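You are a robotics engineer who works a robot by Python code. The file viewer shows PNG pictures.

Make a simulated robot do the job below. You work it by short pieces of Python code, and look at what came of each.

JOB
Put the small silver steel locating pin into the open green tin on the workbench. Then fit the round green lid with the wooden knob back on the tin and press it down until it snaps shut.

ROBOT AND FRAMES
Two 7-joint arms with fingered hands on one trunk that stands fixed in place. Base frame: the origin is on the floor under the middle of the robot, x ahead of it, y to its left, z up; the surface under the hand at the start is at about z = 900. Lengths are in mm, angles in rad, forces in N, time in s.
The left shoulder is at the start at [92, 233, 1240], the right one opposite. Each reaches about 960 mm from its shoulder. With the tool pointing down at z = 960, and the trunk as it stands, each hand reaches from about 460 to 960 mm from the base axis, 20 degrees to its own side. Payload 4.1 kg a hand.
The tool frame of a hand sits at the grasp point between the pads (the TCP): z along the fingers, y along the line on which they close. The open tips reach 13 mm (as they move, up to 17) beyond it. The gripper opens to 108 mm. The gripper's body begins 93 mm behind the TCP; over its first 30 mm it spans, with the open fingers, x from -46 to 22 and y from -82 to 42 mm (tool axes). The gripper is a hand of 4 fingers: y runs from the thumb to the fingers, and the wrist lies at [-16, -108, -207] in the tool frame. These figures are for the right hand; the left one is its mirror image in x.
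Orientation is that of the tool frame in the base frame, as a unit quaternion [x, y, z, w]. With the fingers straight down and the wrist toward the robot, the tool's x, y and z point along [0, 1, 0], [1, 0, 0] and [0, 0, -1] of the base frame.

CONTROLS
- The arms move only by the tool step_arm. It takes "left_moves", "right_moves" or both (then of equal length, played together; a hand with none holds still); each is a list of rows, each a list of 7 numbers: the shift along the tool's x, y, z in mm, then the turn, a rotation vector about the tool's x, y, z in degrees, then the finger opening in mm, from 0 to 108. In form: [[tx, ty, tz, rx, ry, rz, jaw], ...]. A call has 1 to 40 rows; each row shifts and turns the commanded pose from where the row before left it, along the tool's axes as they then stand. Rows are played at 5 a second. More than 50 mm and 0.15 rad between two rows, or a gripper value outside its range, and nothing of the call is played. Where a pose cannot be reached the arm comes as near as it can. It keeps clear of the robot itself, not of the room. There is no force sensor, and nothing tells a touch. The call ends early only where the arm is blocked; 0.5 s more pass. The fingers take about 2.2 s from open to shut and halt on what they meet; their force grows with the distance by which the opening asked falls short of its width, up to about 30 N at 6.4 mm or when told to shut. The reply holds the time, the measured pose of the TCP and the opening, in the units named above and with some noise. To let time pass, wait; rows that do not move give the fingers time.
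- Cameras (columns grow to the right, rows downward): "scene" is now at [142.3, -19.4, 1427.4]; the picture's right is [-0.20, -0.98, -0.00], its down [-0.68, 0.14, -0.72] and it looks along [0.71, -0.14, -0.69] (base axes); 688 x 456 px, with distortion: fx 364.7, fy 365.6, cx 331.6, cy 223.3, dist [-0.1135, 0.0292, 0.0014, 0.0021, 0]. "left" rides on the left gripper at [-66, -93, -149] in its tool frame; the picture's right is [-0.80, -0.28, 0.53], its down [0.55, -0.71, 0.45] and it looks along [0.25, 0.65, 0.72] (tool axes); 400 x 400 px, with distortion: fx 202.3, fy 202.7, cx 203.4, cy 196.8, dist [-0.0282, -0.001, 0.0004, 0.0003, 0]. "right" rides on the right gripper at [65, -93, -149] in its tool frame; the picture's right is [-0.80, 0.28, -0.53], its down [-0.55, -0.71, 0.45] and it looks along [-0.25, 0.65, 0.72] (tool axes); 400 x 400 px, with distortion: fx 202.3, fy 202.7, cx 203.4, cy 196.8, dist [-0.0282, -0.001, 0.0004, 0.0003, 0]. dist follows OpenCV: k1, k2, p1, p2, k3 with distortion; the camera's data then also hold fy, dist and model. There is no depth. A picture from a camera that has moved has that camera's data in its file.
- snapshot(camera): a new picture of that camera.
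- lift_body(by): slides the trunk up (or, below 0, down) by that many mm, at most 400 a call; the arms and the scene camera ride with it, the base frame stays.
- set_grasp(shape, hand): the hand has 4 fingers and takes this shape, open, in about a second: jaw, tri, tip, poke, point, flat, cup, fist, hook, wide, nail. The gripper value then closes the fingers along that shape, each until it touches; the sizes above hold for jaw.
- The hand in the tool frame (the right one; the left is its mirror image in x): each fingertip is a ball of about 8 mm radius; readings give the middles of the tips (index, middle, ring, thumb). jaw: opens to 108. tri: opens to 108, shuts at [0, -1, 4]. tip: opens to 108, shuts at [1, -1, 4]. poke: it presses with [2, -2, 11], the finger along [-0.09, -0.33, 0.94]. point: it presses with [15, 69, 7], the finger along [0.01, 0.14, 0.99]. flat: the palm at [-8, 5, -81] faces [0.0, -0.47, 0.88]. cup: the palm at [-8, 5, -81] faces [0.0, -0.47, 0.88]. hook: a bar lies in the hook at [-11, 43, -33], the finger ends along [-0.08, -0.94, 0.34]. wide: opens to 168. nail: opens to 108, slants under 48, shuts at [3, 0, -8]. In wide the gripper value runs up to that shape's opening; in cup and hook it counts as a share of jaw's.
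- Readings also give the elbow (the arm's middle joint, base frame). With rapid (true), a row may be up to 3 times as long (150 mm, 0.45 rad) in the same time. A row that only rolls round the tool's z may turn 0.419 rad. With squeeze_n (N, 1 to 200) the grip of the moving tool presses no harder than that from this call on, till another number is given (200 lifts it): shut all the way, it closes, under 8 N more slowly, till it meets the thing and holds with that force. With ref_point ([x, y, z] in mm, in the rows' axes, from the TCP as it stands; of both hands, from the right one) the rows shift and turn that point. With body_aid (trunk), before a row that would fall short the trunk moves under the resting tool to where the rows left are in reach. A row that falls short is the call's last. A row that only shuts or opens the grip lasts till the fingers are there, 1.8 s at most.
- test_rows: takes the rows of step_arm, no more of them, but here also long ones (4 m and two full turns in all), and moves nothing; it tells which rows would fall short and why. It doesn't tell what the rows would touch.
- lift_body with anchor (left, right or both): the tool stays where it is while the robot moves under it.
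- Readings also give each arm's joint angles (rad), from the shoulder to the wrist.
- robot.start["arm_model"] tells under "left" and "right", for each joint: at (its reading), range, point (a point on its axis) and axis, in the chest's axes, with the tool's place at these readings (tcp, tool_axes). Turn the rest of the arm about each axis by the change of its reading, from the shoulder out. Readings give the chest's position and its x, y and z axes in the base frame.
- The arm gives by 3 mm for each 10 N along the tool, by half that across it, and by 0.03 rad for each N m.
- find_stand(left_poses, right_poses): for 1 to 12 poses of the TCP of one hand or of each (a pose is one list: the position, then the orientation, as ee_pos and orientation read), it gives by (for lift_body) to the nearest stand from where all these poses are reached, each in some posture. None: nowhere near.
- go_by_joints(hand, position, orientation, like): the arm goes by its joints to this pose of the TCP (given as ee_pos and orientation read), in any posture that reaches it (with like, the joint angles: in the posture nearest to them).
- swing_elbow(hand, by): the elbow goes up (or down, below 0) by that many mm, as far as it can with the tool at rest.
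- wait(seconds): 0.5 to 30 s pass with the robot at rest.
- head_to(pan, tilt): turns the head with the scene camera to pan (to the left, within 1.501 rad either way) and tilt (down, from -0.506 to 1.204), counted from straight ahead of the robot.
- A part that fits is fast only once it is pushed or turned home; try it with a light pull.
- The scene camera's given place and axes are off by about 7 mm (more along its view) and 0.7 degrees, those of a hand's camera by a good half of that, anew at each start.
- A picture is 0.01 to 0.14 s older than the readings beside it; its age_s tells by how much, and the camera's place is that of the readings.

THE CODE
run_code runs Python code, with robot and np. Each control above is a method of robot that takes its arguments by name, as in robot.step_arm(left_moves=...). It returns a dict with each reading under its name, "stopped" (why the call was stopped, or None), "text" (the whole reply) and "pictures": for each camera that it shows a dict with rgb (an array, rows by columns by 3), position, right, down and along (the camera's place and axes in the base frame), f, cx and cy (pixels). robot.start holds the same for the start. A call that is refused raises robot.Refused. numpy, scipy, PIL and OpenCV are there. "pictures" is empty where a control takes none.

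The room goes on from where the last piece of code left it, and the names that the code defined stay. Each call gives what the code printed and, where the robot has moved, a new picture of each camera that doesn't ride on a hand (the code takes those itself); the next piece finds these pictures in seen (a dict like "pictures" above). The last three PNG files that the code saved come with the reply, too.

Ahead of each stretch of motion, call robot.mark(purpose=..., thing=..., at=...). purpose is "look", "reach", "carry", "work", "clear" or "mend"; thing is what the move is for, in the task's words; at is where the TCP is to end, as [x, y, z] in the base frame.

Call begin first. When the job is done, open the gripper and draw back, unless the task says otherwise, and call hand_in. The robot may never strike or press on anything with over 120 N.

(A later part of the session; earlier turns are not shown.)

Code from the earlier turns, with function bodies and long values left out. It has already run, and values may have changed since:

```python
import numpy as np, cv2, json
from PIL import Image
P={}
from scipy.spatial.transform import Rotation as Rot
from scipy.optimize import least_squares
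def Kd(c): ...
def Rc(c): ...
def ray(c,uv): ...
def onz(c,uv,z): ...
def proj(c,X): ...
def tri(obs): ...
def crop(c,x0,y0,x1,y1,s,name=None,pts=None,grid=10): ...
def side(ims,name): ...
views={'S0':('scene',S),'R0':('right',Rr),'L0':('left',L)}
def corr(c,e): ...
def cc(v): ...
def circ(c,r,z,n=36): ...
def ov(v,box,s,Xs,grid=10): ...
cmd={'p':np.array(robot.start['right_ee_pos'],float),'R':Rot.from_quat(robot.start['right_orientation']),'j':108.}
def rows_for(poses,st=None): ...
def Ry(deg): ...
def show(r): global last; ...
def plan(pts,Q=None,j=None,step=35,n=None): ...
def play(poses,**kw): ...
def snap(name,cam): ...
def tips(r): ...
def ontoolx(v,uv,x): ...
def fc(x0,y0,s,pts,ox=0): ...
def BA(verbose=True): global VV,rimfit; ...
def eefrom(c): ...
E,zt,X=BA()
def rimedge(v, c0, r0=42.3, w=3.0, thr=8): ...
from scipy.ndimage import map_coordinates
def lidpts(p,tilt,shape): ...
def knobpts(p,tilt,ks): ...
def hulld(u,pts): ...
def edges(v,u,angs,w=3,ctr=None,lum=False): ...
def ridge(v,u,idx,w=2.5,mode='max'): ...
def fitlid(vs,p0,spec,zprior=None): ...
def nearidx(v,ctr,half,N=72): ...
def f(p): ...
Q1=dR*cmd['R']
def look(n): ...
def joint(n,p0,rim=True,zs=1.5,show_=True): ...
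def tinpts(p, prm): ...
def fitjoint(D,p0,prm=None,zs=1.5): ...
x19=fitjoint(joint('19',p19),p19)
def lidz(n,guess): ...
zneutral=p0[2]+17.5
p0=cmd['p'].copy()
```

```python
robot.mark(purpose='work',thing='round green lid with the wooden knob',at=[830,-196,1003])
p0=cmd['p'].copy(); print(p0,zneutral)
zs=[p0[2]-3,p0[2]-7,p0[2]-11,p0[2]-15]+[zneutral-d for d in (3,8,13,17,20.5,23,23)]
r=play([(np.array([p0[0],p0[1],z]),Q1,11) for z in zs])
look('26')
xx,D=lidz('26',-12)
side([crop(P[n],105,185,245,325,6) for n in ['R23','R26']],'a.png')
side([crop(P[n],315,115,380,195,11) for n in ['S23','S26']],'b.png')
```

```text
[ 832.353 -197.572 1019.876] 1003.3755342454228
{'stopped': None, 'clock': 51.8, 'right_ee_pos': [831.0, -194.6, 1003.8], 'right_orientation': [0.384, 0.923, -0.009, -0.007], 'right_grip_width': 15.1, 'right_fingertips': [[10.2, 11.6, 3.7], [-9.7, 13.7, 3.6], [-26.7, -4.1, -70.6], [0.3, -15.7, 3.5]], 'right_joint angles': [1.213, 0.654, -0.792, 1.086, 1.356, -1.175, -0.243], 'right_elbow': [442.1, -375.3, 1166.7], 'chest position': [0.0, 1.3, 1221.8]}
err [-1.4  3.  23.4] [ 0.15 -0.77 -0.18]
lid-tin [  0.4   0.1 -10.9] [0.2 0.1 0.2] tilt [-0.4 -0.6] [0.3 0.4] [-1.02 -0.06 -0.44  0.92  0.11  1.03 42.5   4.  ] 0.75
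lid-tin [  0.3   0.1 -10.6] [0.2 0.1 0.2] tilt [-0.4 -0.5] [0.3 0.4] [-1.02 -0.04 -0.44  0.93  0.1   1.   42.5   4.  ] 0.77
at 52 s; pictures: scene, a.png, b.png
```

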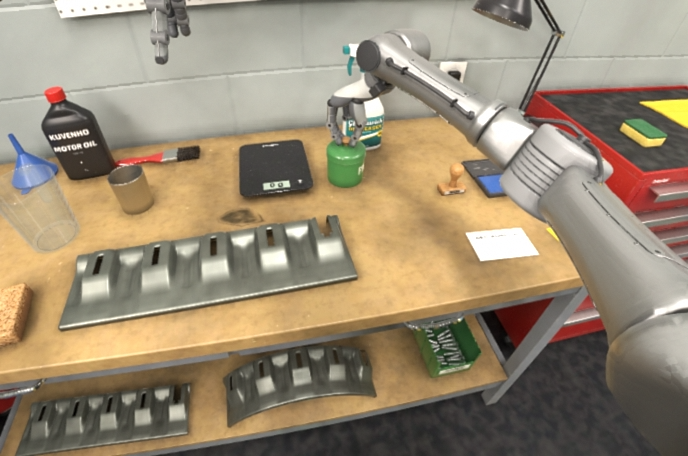

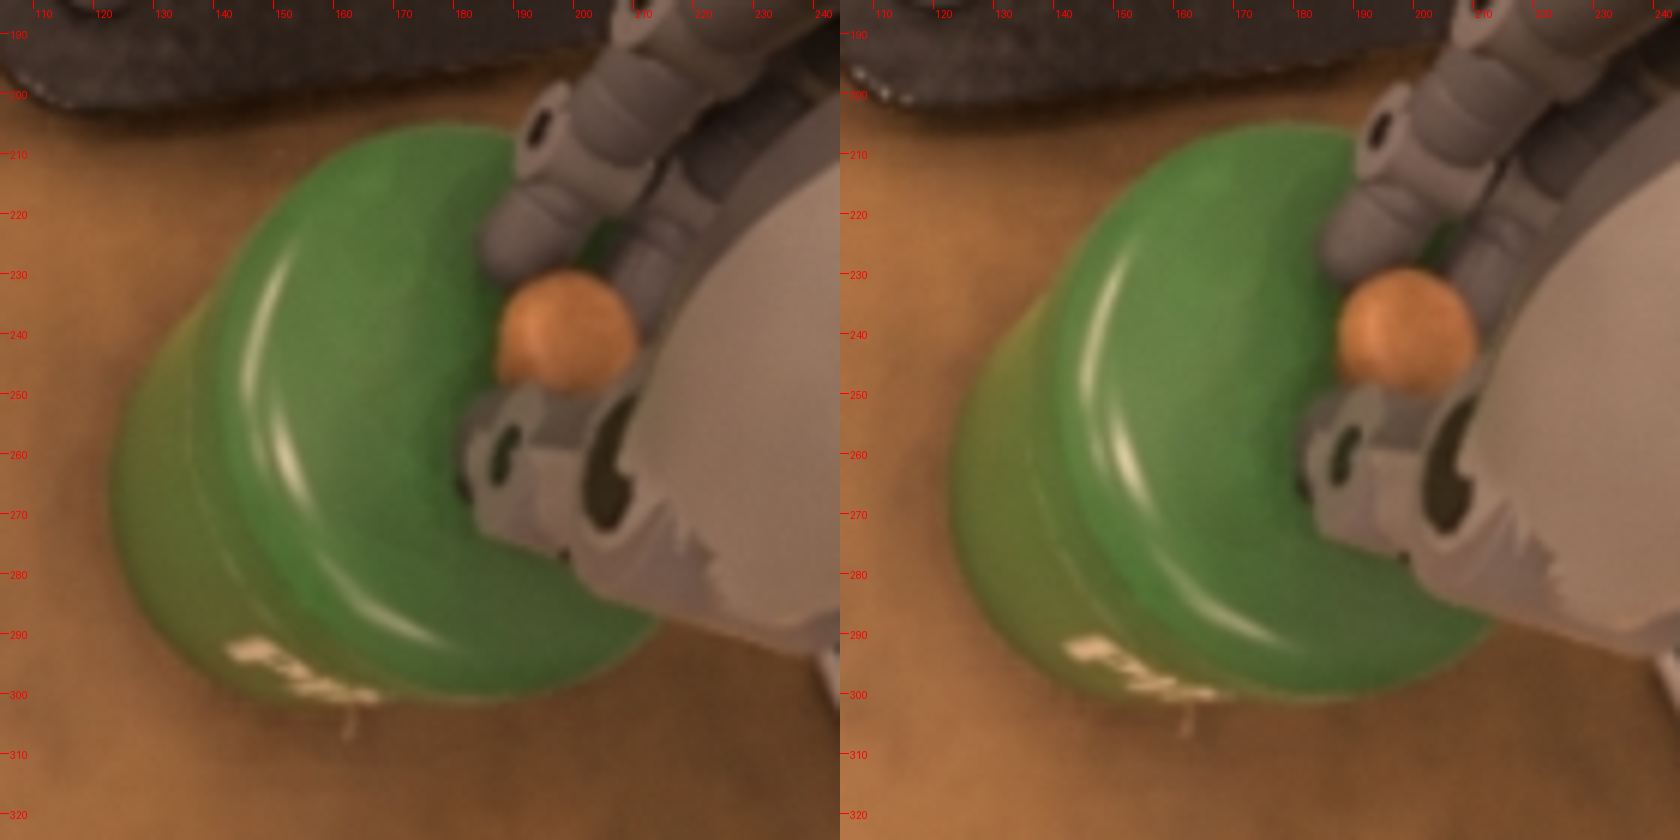

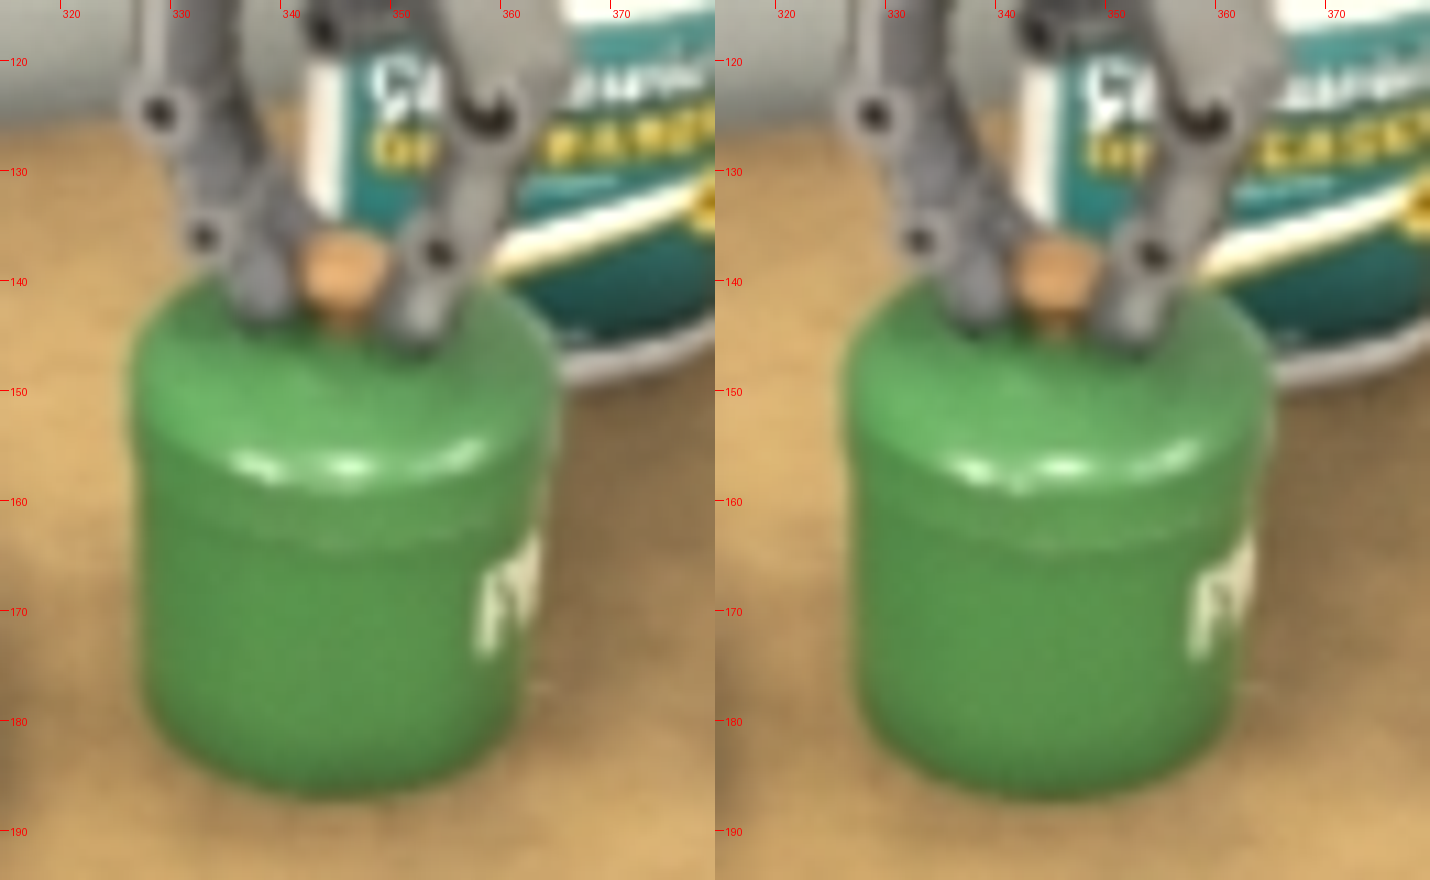

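```python
robot.mark(purpose='work',thing='round green lid with the wooden knob',at=[830,-196,1009])
p0=cmd['p'].copy()
r=play([(np.array([p0[0],p0[1],z]),Q1,11) for z in (985,991,997,1001,1003)])
look('27')
xx,D=lidz('27',-11)
r=play([(np.array([p0[0],p0[1],z]),Q1,11) for z in (1004.2,1005.4,1006.6)])
look('28')
xx,D=lidz('28',-10)
side([crop(P[n],105,185,245,325,6) for n in ['R27','R28']],'a.png')
side([crop(P[n],315,115,380,195,11) for n in ['S27','S28']],'b.png')
```

```text
{'stopped': None, 'clock': 53.3, 'right_ee_pos': [830.2, -195.3, 1006.0], 'right_orientation': [0.384, 0.923, -0.013, -0.013], 'right_grip_width': 13.9, 'right_fingertips': [[8.7, 13.3, 3.7], [-8.9, 13.9, 4.3], [-26.7, -4.1, -70.6], [0.3, -15.7, 3.5]], 'right_joint angles': [1.211, 0.667, -0.789, 1.117, 1.354, -1.194, -0.22], 'right_elbow': [438.9, -379.8, 1164.5], 'chest position': [6.3, -0.7, 1220.7]}
err [-2.2  2.3  3. ] [-0.01  0.05 -0.18]
lid-tin [  0.2   0.1 -10.6] [0.2 0.1 0.2] tilt [-0.3 -0.3] [0.3 0.4] [-1.74  0.87 -0.17  0.86  0.07  0.97 42.5   4.  ] 0.87
lid-tin [  0.1   0.1 -10.5] [0.2 0.1 0.2] tilt [-0.4 -0.1] [0.3 0.4] [-1.74  0.88 -0.19  0.87  0.08  0.97 42.5   4.  ] 0.89
{'stopped': None, 'clock': 54.4, 'right_ee_pos': [831.7, -196.2, 1009.9], 'right_orientation': [0.384, 0.923, -0.013, -0.013], 'right_grip_width': 14.4, 'right_fingertips': [[8.7, 13.3, 3.7], [-8.3, 15.5, 4.5], [-27.1, -3.4, -69.9], [0.3, -15.7, 3.5]], 'right_joint angles': [1.215, 0.668, -0.787, 1.121, 1.354, -1.199, -0.216], 'right_elbow': [439.6, -376.7, 1165.8], 'chest position': [6.4, -0.8, 1220.8]}
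err [-0.7  1.4  3.3] [-0.01  0.05 -0.18]
lid-tin [-0.5  0.4 -8.3] [0.2 0.2 0.3] tilt [0.2 0.2] [0.3 0.4] [-2.25  0.71 -0.13  0.87  0.06  1.08 42.5   4.  ] 0.95
lid-tin [-0.6  0.4 -7.8] [0.2 0.1 0.3] tilt [0.2 0.8] [0.3 0.4] [-2.24  0.74 -0.14  0.92  0.05  1.06 42.5   4.  ] 1.06
at 54 s; pictures: scene, a.png, b.png
```

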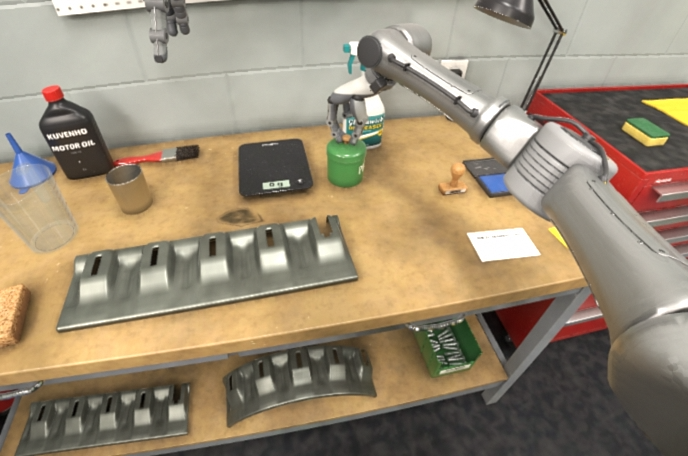

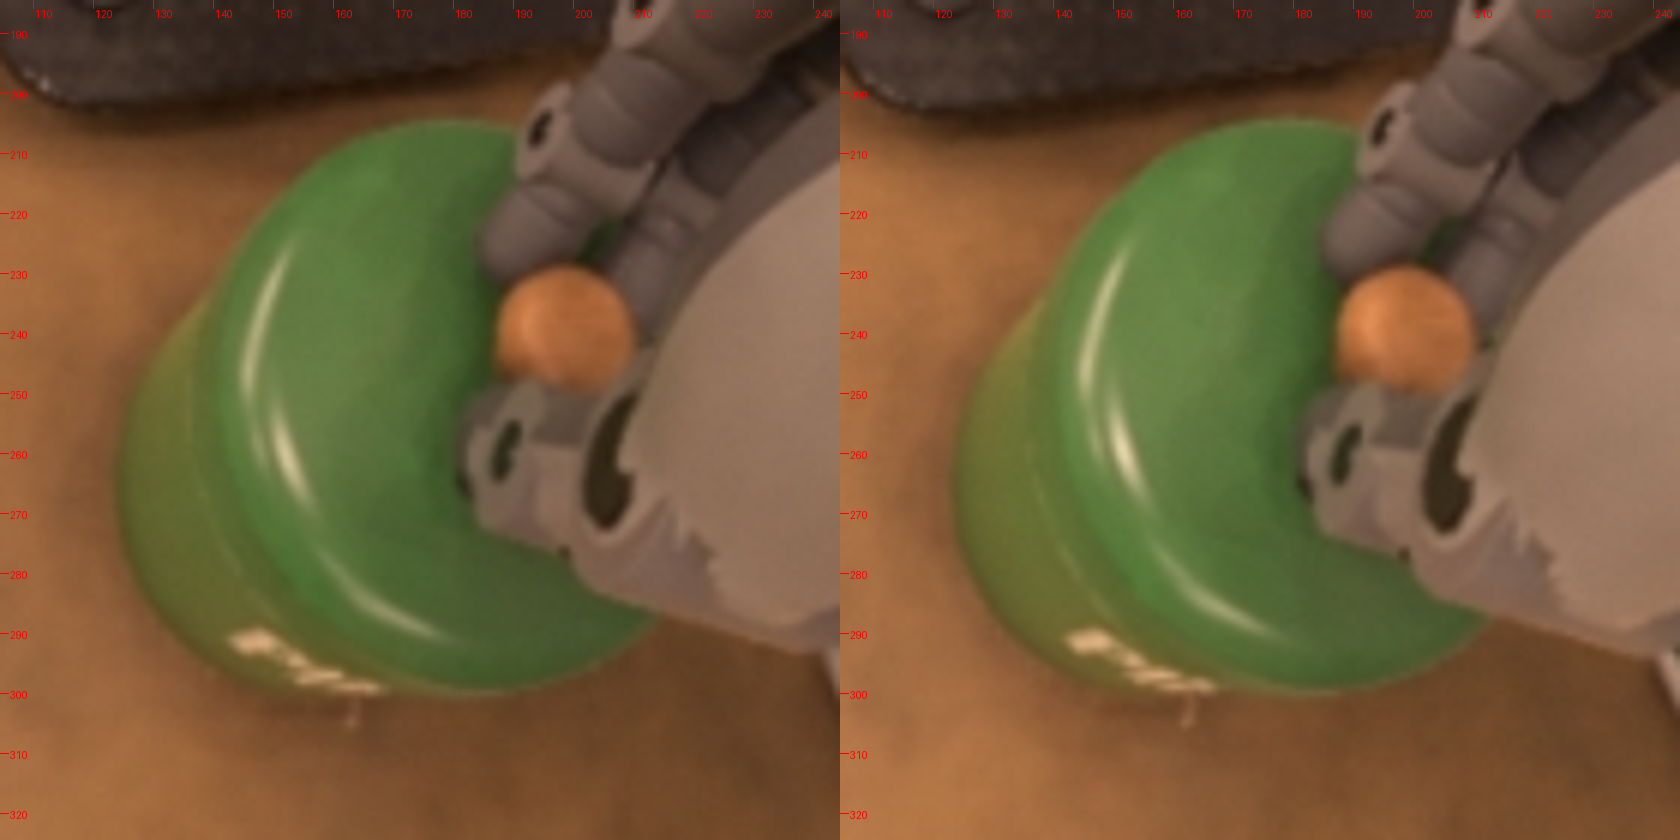

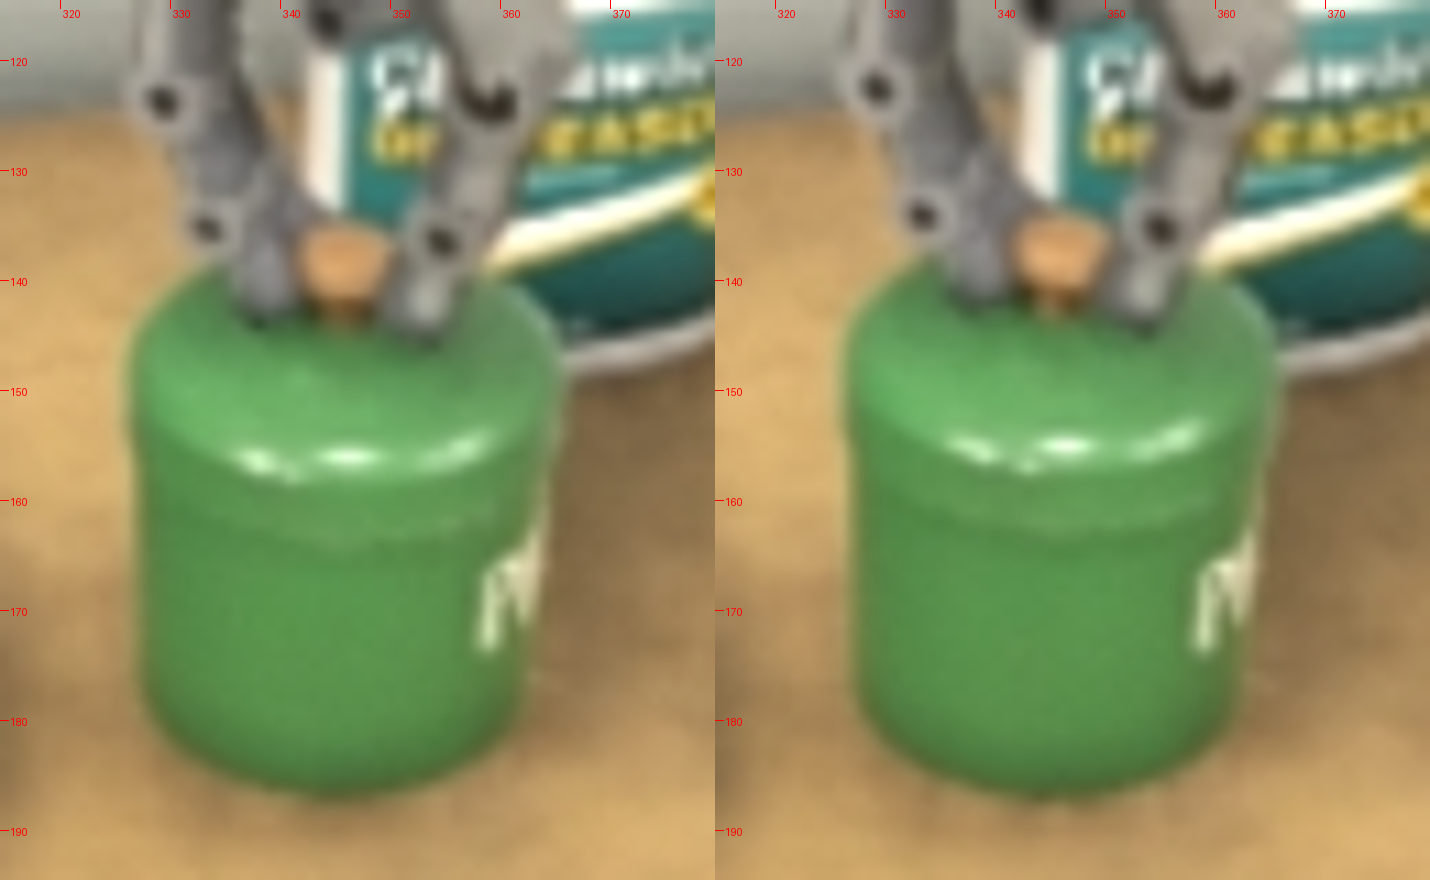

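```python
p0=cmd['p'].copy()
r=play([(p0+[0,0,d],Q1,11) for d in (1.5,3.2,5)])
look('29')
xx,D=lidz('29',-4)
side([crop(P[n],105,185,245,325,6) for n in ['R27','R29']],'a.png')
side([crop(P[n],315,115,380,195,11) for n in ['S27','S29']],'b.png')
d=np.abs(P['R26']['rgb'].astype(int)-P['R27']['rgb'].astype(int)*P['R26']['rgb'].mean()/P['R27']['rgb'].mean()).mean(2)
Image.fromarray(np.clip(d[130:330,110:310]*8,0,255).astype(np.uint8)).resize((800,800),Image.BICUBIC).save('c.png')
```

```text
{'stopped': None, 'clock': 55.4, 'right_ee_pos': [830.0, -195.5, 1015.0], 'right_orientation': [0.384, 0.923, -0.013, -0.013], 'right_grip_width': 13.3, 'right_fingertips': [[8.7, 13.3, 3.7], [-8.9, 14.0, 3.7], [-27.1, -3.4, -69.9], [0.3, -15.7, 3.5]], 'right_joint angles': [1.22, 0.672, -0.785, 1.122, 1.358, -1.208, -0.215], 'right_elbow': [442.7, -378.1, 1168.7], 'chest position': [6.3, -0.7, 1220.8]}
err [-2.4  2.1  3.4] [-0.01  0.05 -0.18]
lid-tin [-0.5  0.2 -2.3] [0.2 0.1 0.2] tilt [0.1 0.1] [0.3 0.4] [-1.77  0.94 -0.2   1.    0.02  1.14 42.5   4.  ] 0.85
lid-tin [-0.5  0.1 -1.8] [0.2 0.1 0.2] tilt [-0.   0.6] [0.3 0.4] [-1.77  0.95 -0.2   1.02  0.02  1.09 42.5   4.  ] 0.92
at 55 s; pictures: scene, a.png, b.png, c.png
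```

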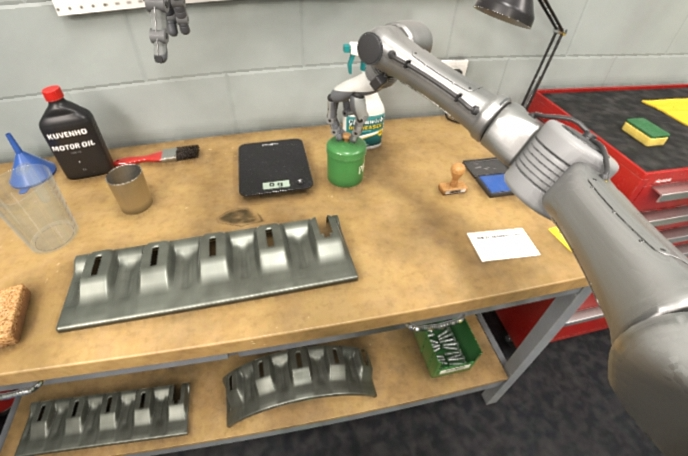

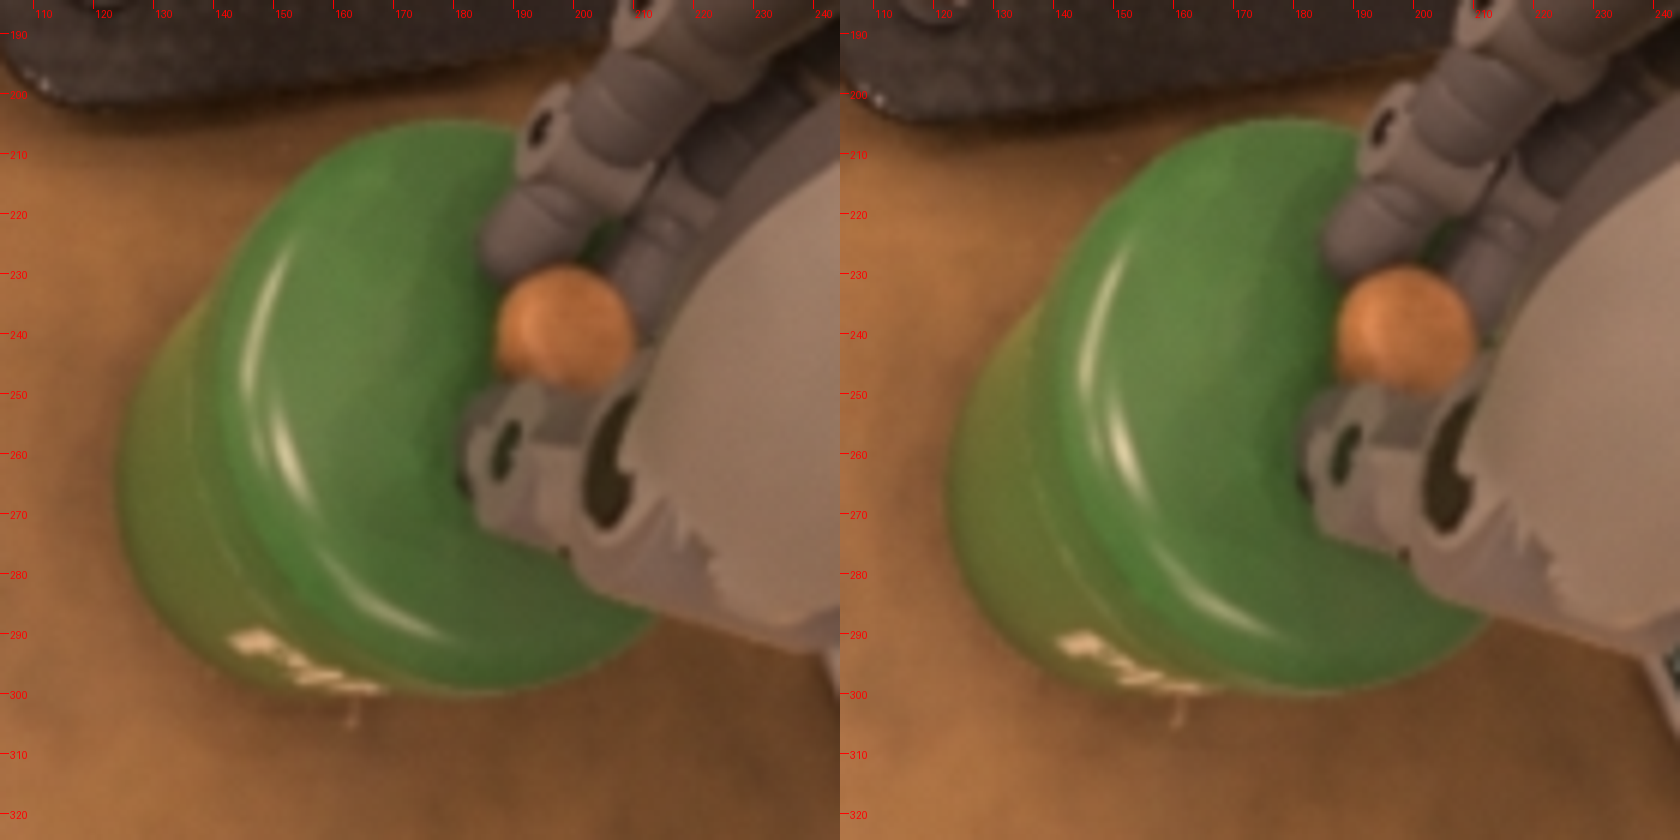

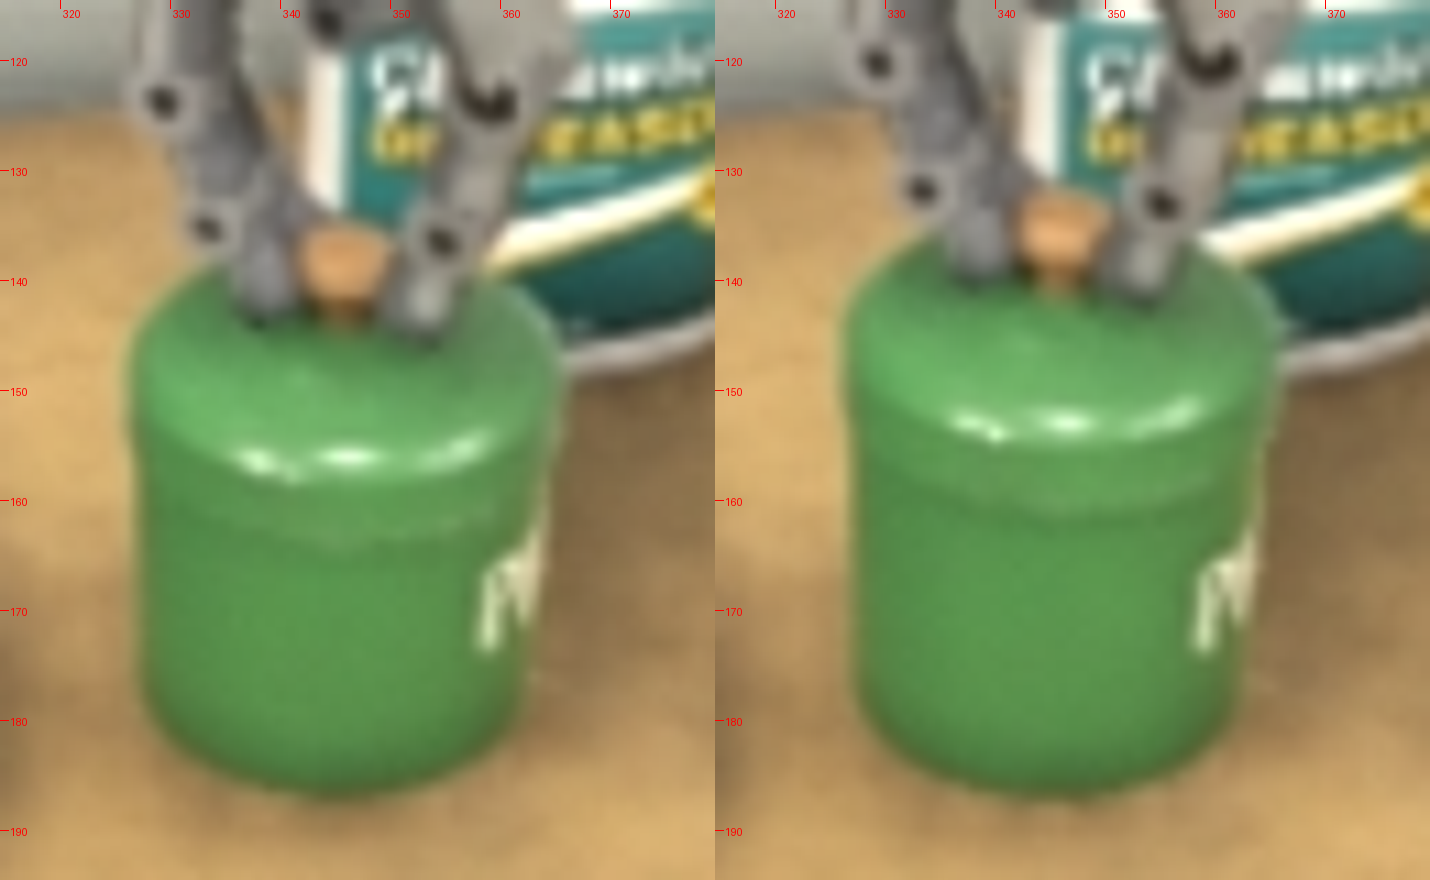

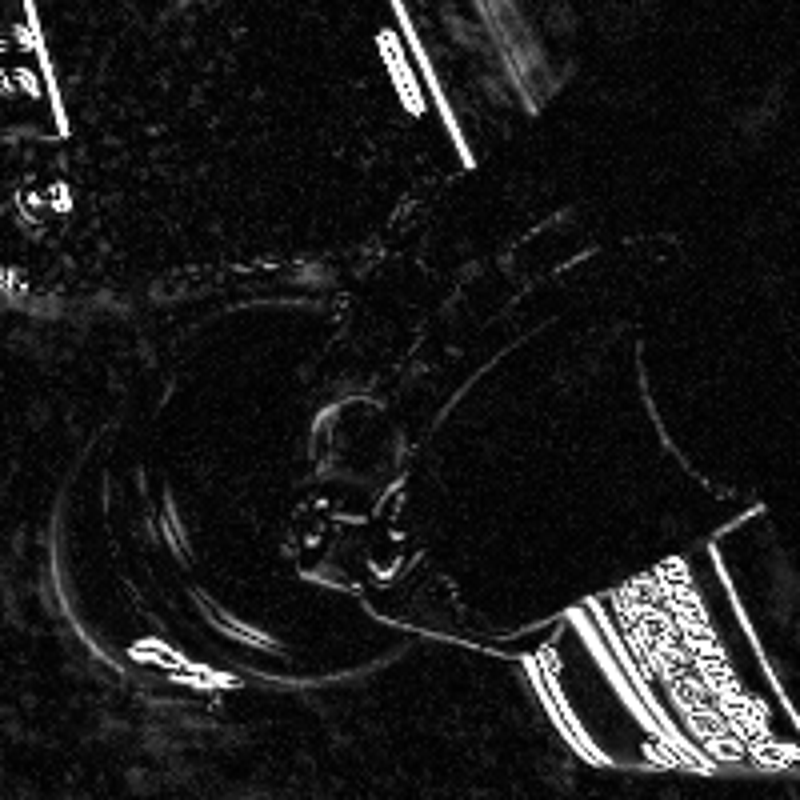

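```python
robot.mark(purpose='mend',thing='round green lid with the wooden knob',at=[830,-196,1005])
p0=cmd['p'].copy()
zs=[1019,1032,1042,1044,1038,1028,1020,1015,1010,1005.5,1002,999,996.5,995,995]
r=play([(np.array([p0[0],p0[1],z]),Q1,11) for z in zs])
look('30')
xx,D=lidz('30',-11)
side([crop(P[n],105,185,245,325,6) for n in ['R27','R30']],'a.png')
side([crop(P[n],315,115,380,195,11) for n in ['S27','S30']],'b.png')
```

```text
{'stopped': None, 'clock': 58.4, 'right_ee_pos': [830.7, -196.5, 1004.1], 'right_orientation': [0.382, 0.924, -0.01, -0.011], 'right_grip_width': 15.2, 'right_fingertips': [[8.7, 13.3, 3.7], [-9.9, 14.3, 3.5], [-26.8, -3.9, -70.7], [0.3, -15.7, 3.5]], 'right_joint angles': [1.22, 0.672, -0.806, 1.11, 1.374, -1.18, -0.225], 'right_elbow': [441.0, -377.1, 1165.5], 'chest position': [4.5, -0.1, 1217.6]}
err [-1.7  1.1  9.1] [ 0.22 -0.3   0.08]
lid-tin [  0.1   0.5 -10.9] [0.2 0.1 0.3] tilt [0.1 0.2] [0.3 0.4] [-2.14  0.42 -0.14  1.19  0.15  1.01 42.5   4.  ] 0.85
lid-tin [  0.1   0.5 -10.9] [0.2 0.1 0.3] tilt [0.1 0.2] [0.3 0.4] [-2.14  0.42 -0.14  1.19  0.15  1.   42.5   4.  ] 0.86
at 58 s; pictures: scene, a.png, b.png
```

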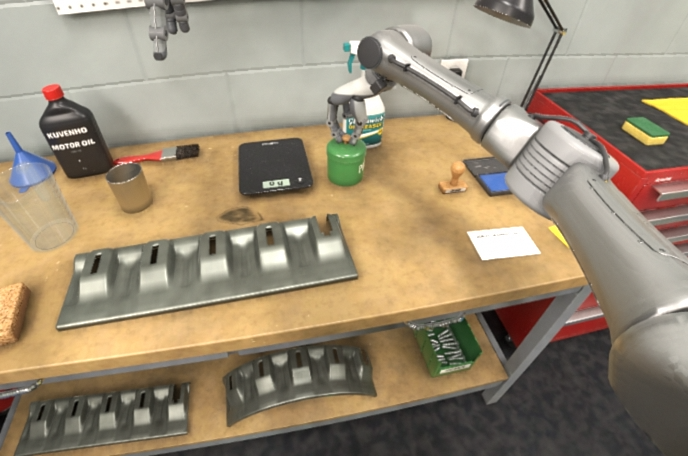

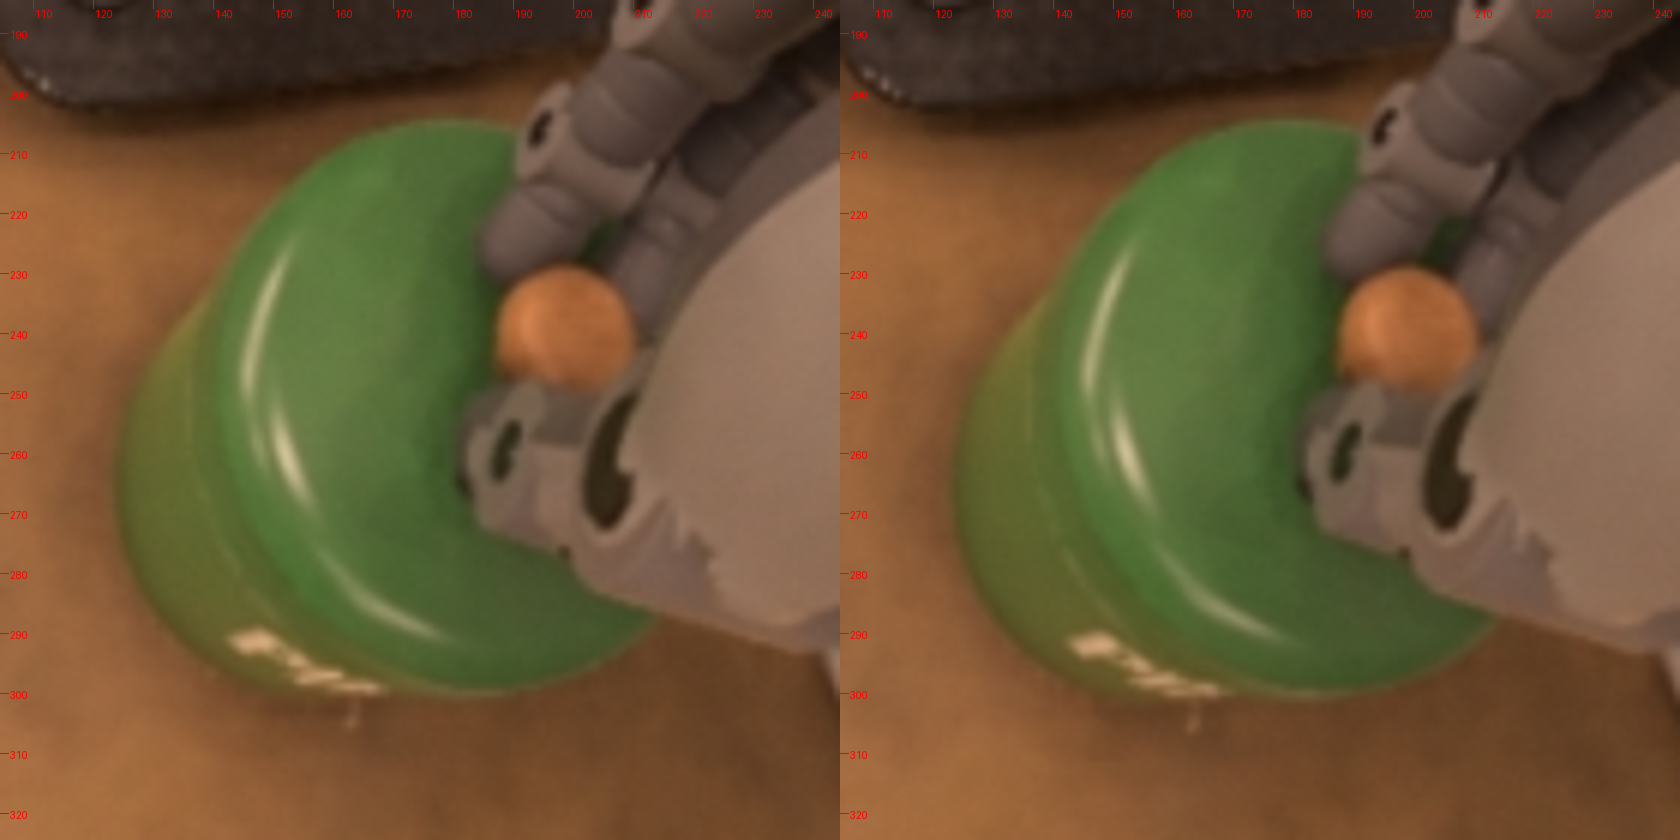

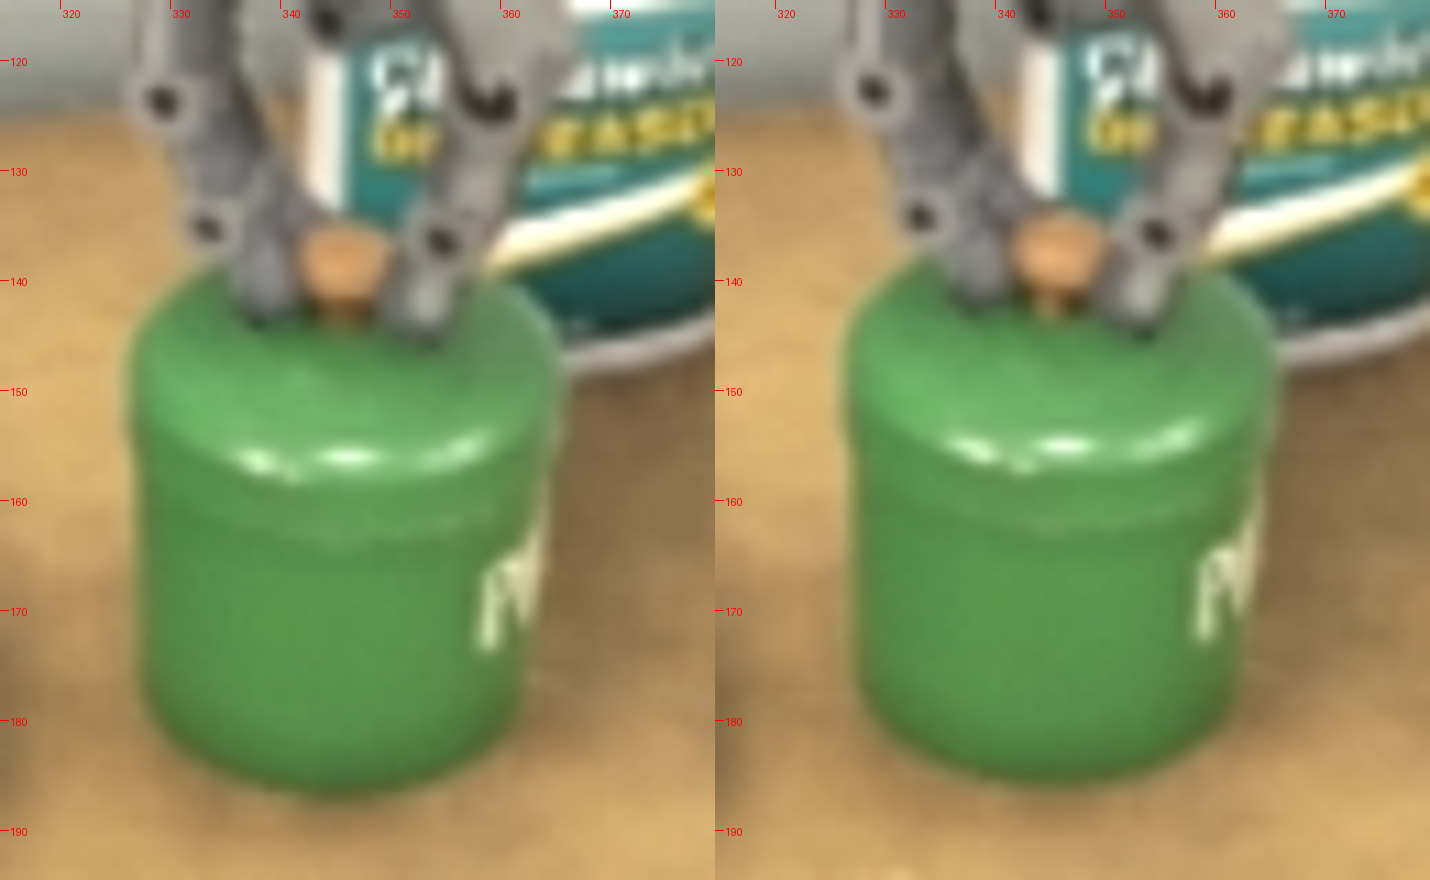

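```python
robot.mark(purpose='work',thing='round green lid with the wooden knob',at=[830,-196,1005])
p0=cmd['p'].copy()
r=play([(np.array([p0[0],p0[1],z]),Q1,11) for z in (998.5,1001.8)])
look('31')
p0=cmd['p'].copy()
r=play([(p0,Rot.from_euler('z',-a,degrees=True)*Q1,11) for a in (2,4.5,7,8)])
look('32')
side([crop(P[n],105,185,245,325,6) for n in ['R31','R32']],'a.png')
side([crop(P[n],315,115,380,195,11) for n in ['S31','S32']],'b.png')
```

```text
{'stopped': None, 'clock': 59.3, 'right_ee_pos': [830.5, -196.8, 1004.5], 'right_orientation': [0.383, 0.924, -0.012, -0.012], 'right_grip_width': 14.8, 'right_fingertips': [[8.7, 13.3, 3.7], [-9.8, 13.9, 3.1], [-26.8, -3.9, -70.7], [0.3, -15.7, 3.5]], 'right_joint angles': [1.222, 0.675, -0.805, 1.119, 1.372, -1.189, -0.218], 'right_elbow': [440.2, -380.2, 1166.9], 'chest position': [6.7, -0.3, 1216.4]}
err [-1.9  0.8  2.7] [ 0.06 -0.1  -0.03]
{'stopped': None, 'clock': 60.6, 'right_ee_pos': [830.2, -197.7, 1006.4], 'right_orientation': [0.446, 0.895, -0.011, -0.013], 'right_grip_width': 14.1, 'right_fingertips': [[9.1, 11.6, 3.7], [-9.8, 13.9, 3.1], [-26.8, -3.9, -70.7], [0.3, -15.7, 3.5]], 'right_joint angles': [1.199, 0.693, -0.82, 1.194, 1.272, -1.164, -0.014], 'right_elbow': [435.7, -391.3, 1160.0], 'chest position': [6.5, -0.4, 1216.6]}
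err [-2.2 -0.1  4.6] [ 0.06 -0.1   0.02]
at 61 s; pictures: scene, a.png, b.png
```

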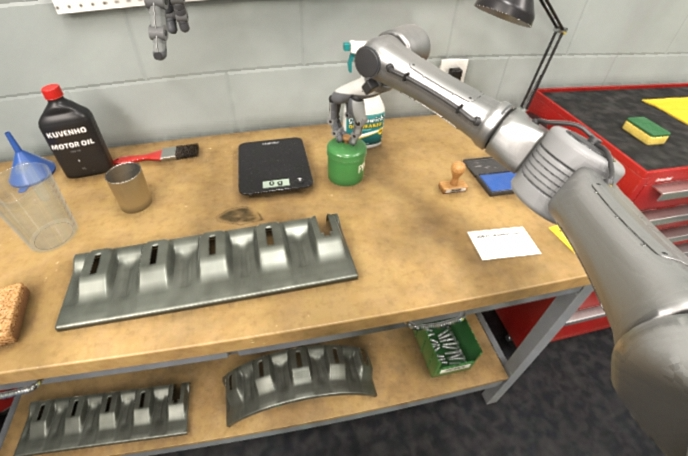

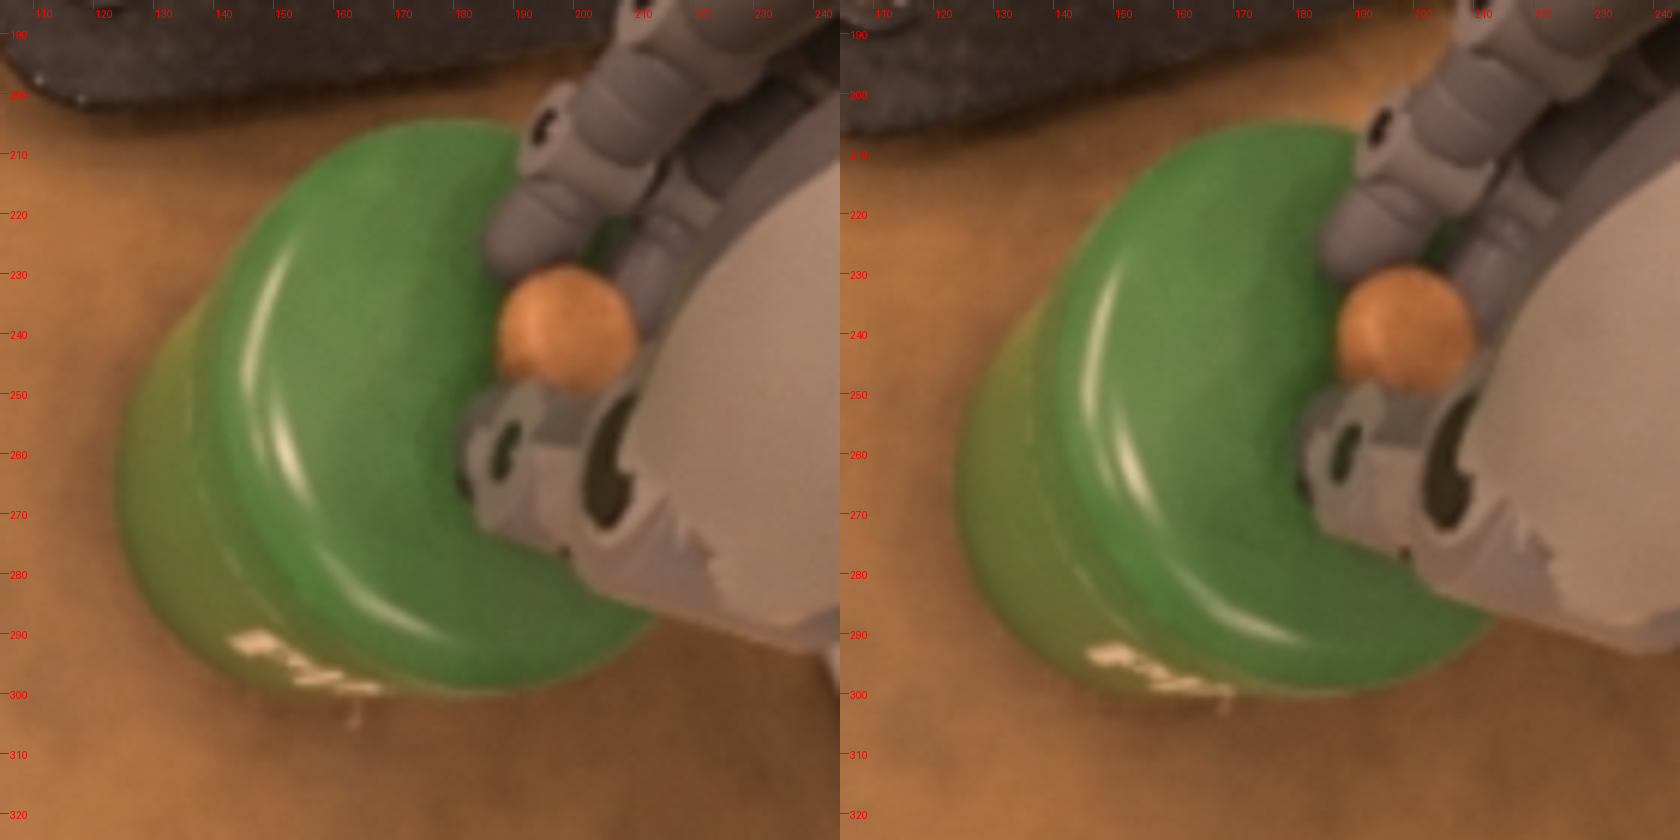

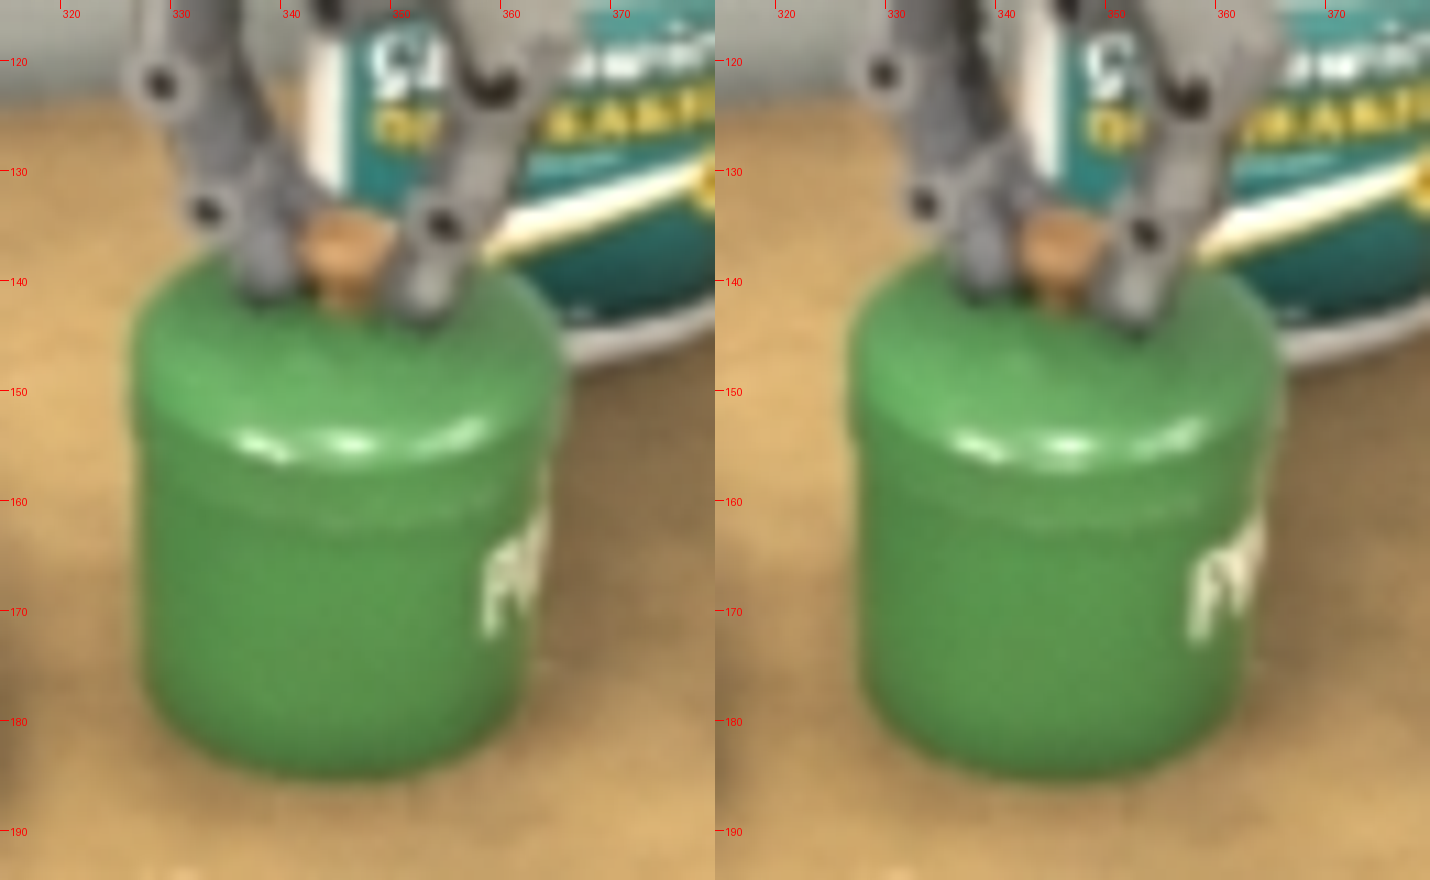

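```python
def unwrap(v,ctr,ang=np.arange(-175,-60,0.25),zs=np.arange(20,62,0.5)):
    A,Z=np.meshgrid(np.radians(ang),zs[::-1]); Pn=np.c_[ctr[0]+42.3*np.cos(A.ravel()),ctr[1]+42.3*np.sin(A.ravel()),zt+Z.ravel()]
    u=proj(cc(v),Pn); im=views[v][1]['rgb'].astype(np.float32)
    return np.stack([map_coordinates(im[...,i],[u[:,1],u[:,0]],order=3).reshape(A.shape) for i in range(3)],-1)
def tinpose(n):
    v='R'+n; c=cc(v); tb=np.array([830.2,-196.8,zt])
    ew=edges(v,proj(c,tinpts(tb,x19[11:13])),list(range(95,215,4)),w=3)
    s=least_squares(lambda p:hulld(proj(c,tinpts(np.r_[p,zt],x19[11:13])),ew),tb[:2],loss='soft_l1',f_scale=.3)
    return s.x
ims=[];ang=np.arange(-175,-60,0.25)
for n in ['21','27','29','30','31','32']:
    ct=tinpose(n); U=unwrap('R'+n,ct); Us=unwrap('S'+n,ct)
    pr=np.clip(U[...,0]-U[...,1]*0.95-12,0,None)[:, :300].sum(0); e=ang[np.argmax(pr>pr.max()*.4)]
    print(n,ct.round(1),'P edge',e)
    ims.append(np.hstack([U,Us]))
Image.fromarray(np.clip(np.vstack(ims),0,255).astype(np.uint8)).resize((1840,1008),Image.BICUBIC).save('a.png')
for n in ['31','32']: lidz(n,-11)
```

```text
21 [ 830.  -197.2] P edge -148.75
27 [ 829.5 -197.1] P edge -149.0
29 [ 829.2 -197.4] P edge -148.5
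30 [ 829.  -196.3] P edge -149.25
31 [ 829. -197.] P edge -148.75
32 [ 830.1 -197.5] P edge -152.25
lid-tin [  0.    0.3 -10.2] [0.2 0.1 0.2] tilt [ 0.1 -0.1] [0.3 0.4] [-1.97  0.93 -0.3   1.12  0.08  1.14 42.5   4.  ] 0.92
lid-tin [ 0.   0.3 -9.9] [0.2 0.1 0.2] tilt [-0.   0.2] [0.3 0.4] [-1.97  0.94 -0.3   1.13  0.07  1.11 42.5   4.  ] 0.95
lid-tin [  0.6  -0.1 -10.9] [0.2 0.1 0.2] tilt [ 0.1 -0.5] [0.3 0.4] [-1.1   0.96 -0.05  0.96  0.27  1.   42.5   4.  ] 0.84
lid-tin [  0.6  -0.2 -10.9] [0.2 0.1 0.2] tilt [ 0.  -0.5] [0.3 0.4] [-1.1   0.97 -0.06  0.95  0.27  1.   42.5   4.  ] 0.84
at 61 s; pictures: a.png
```

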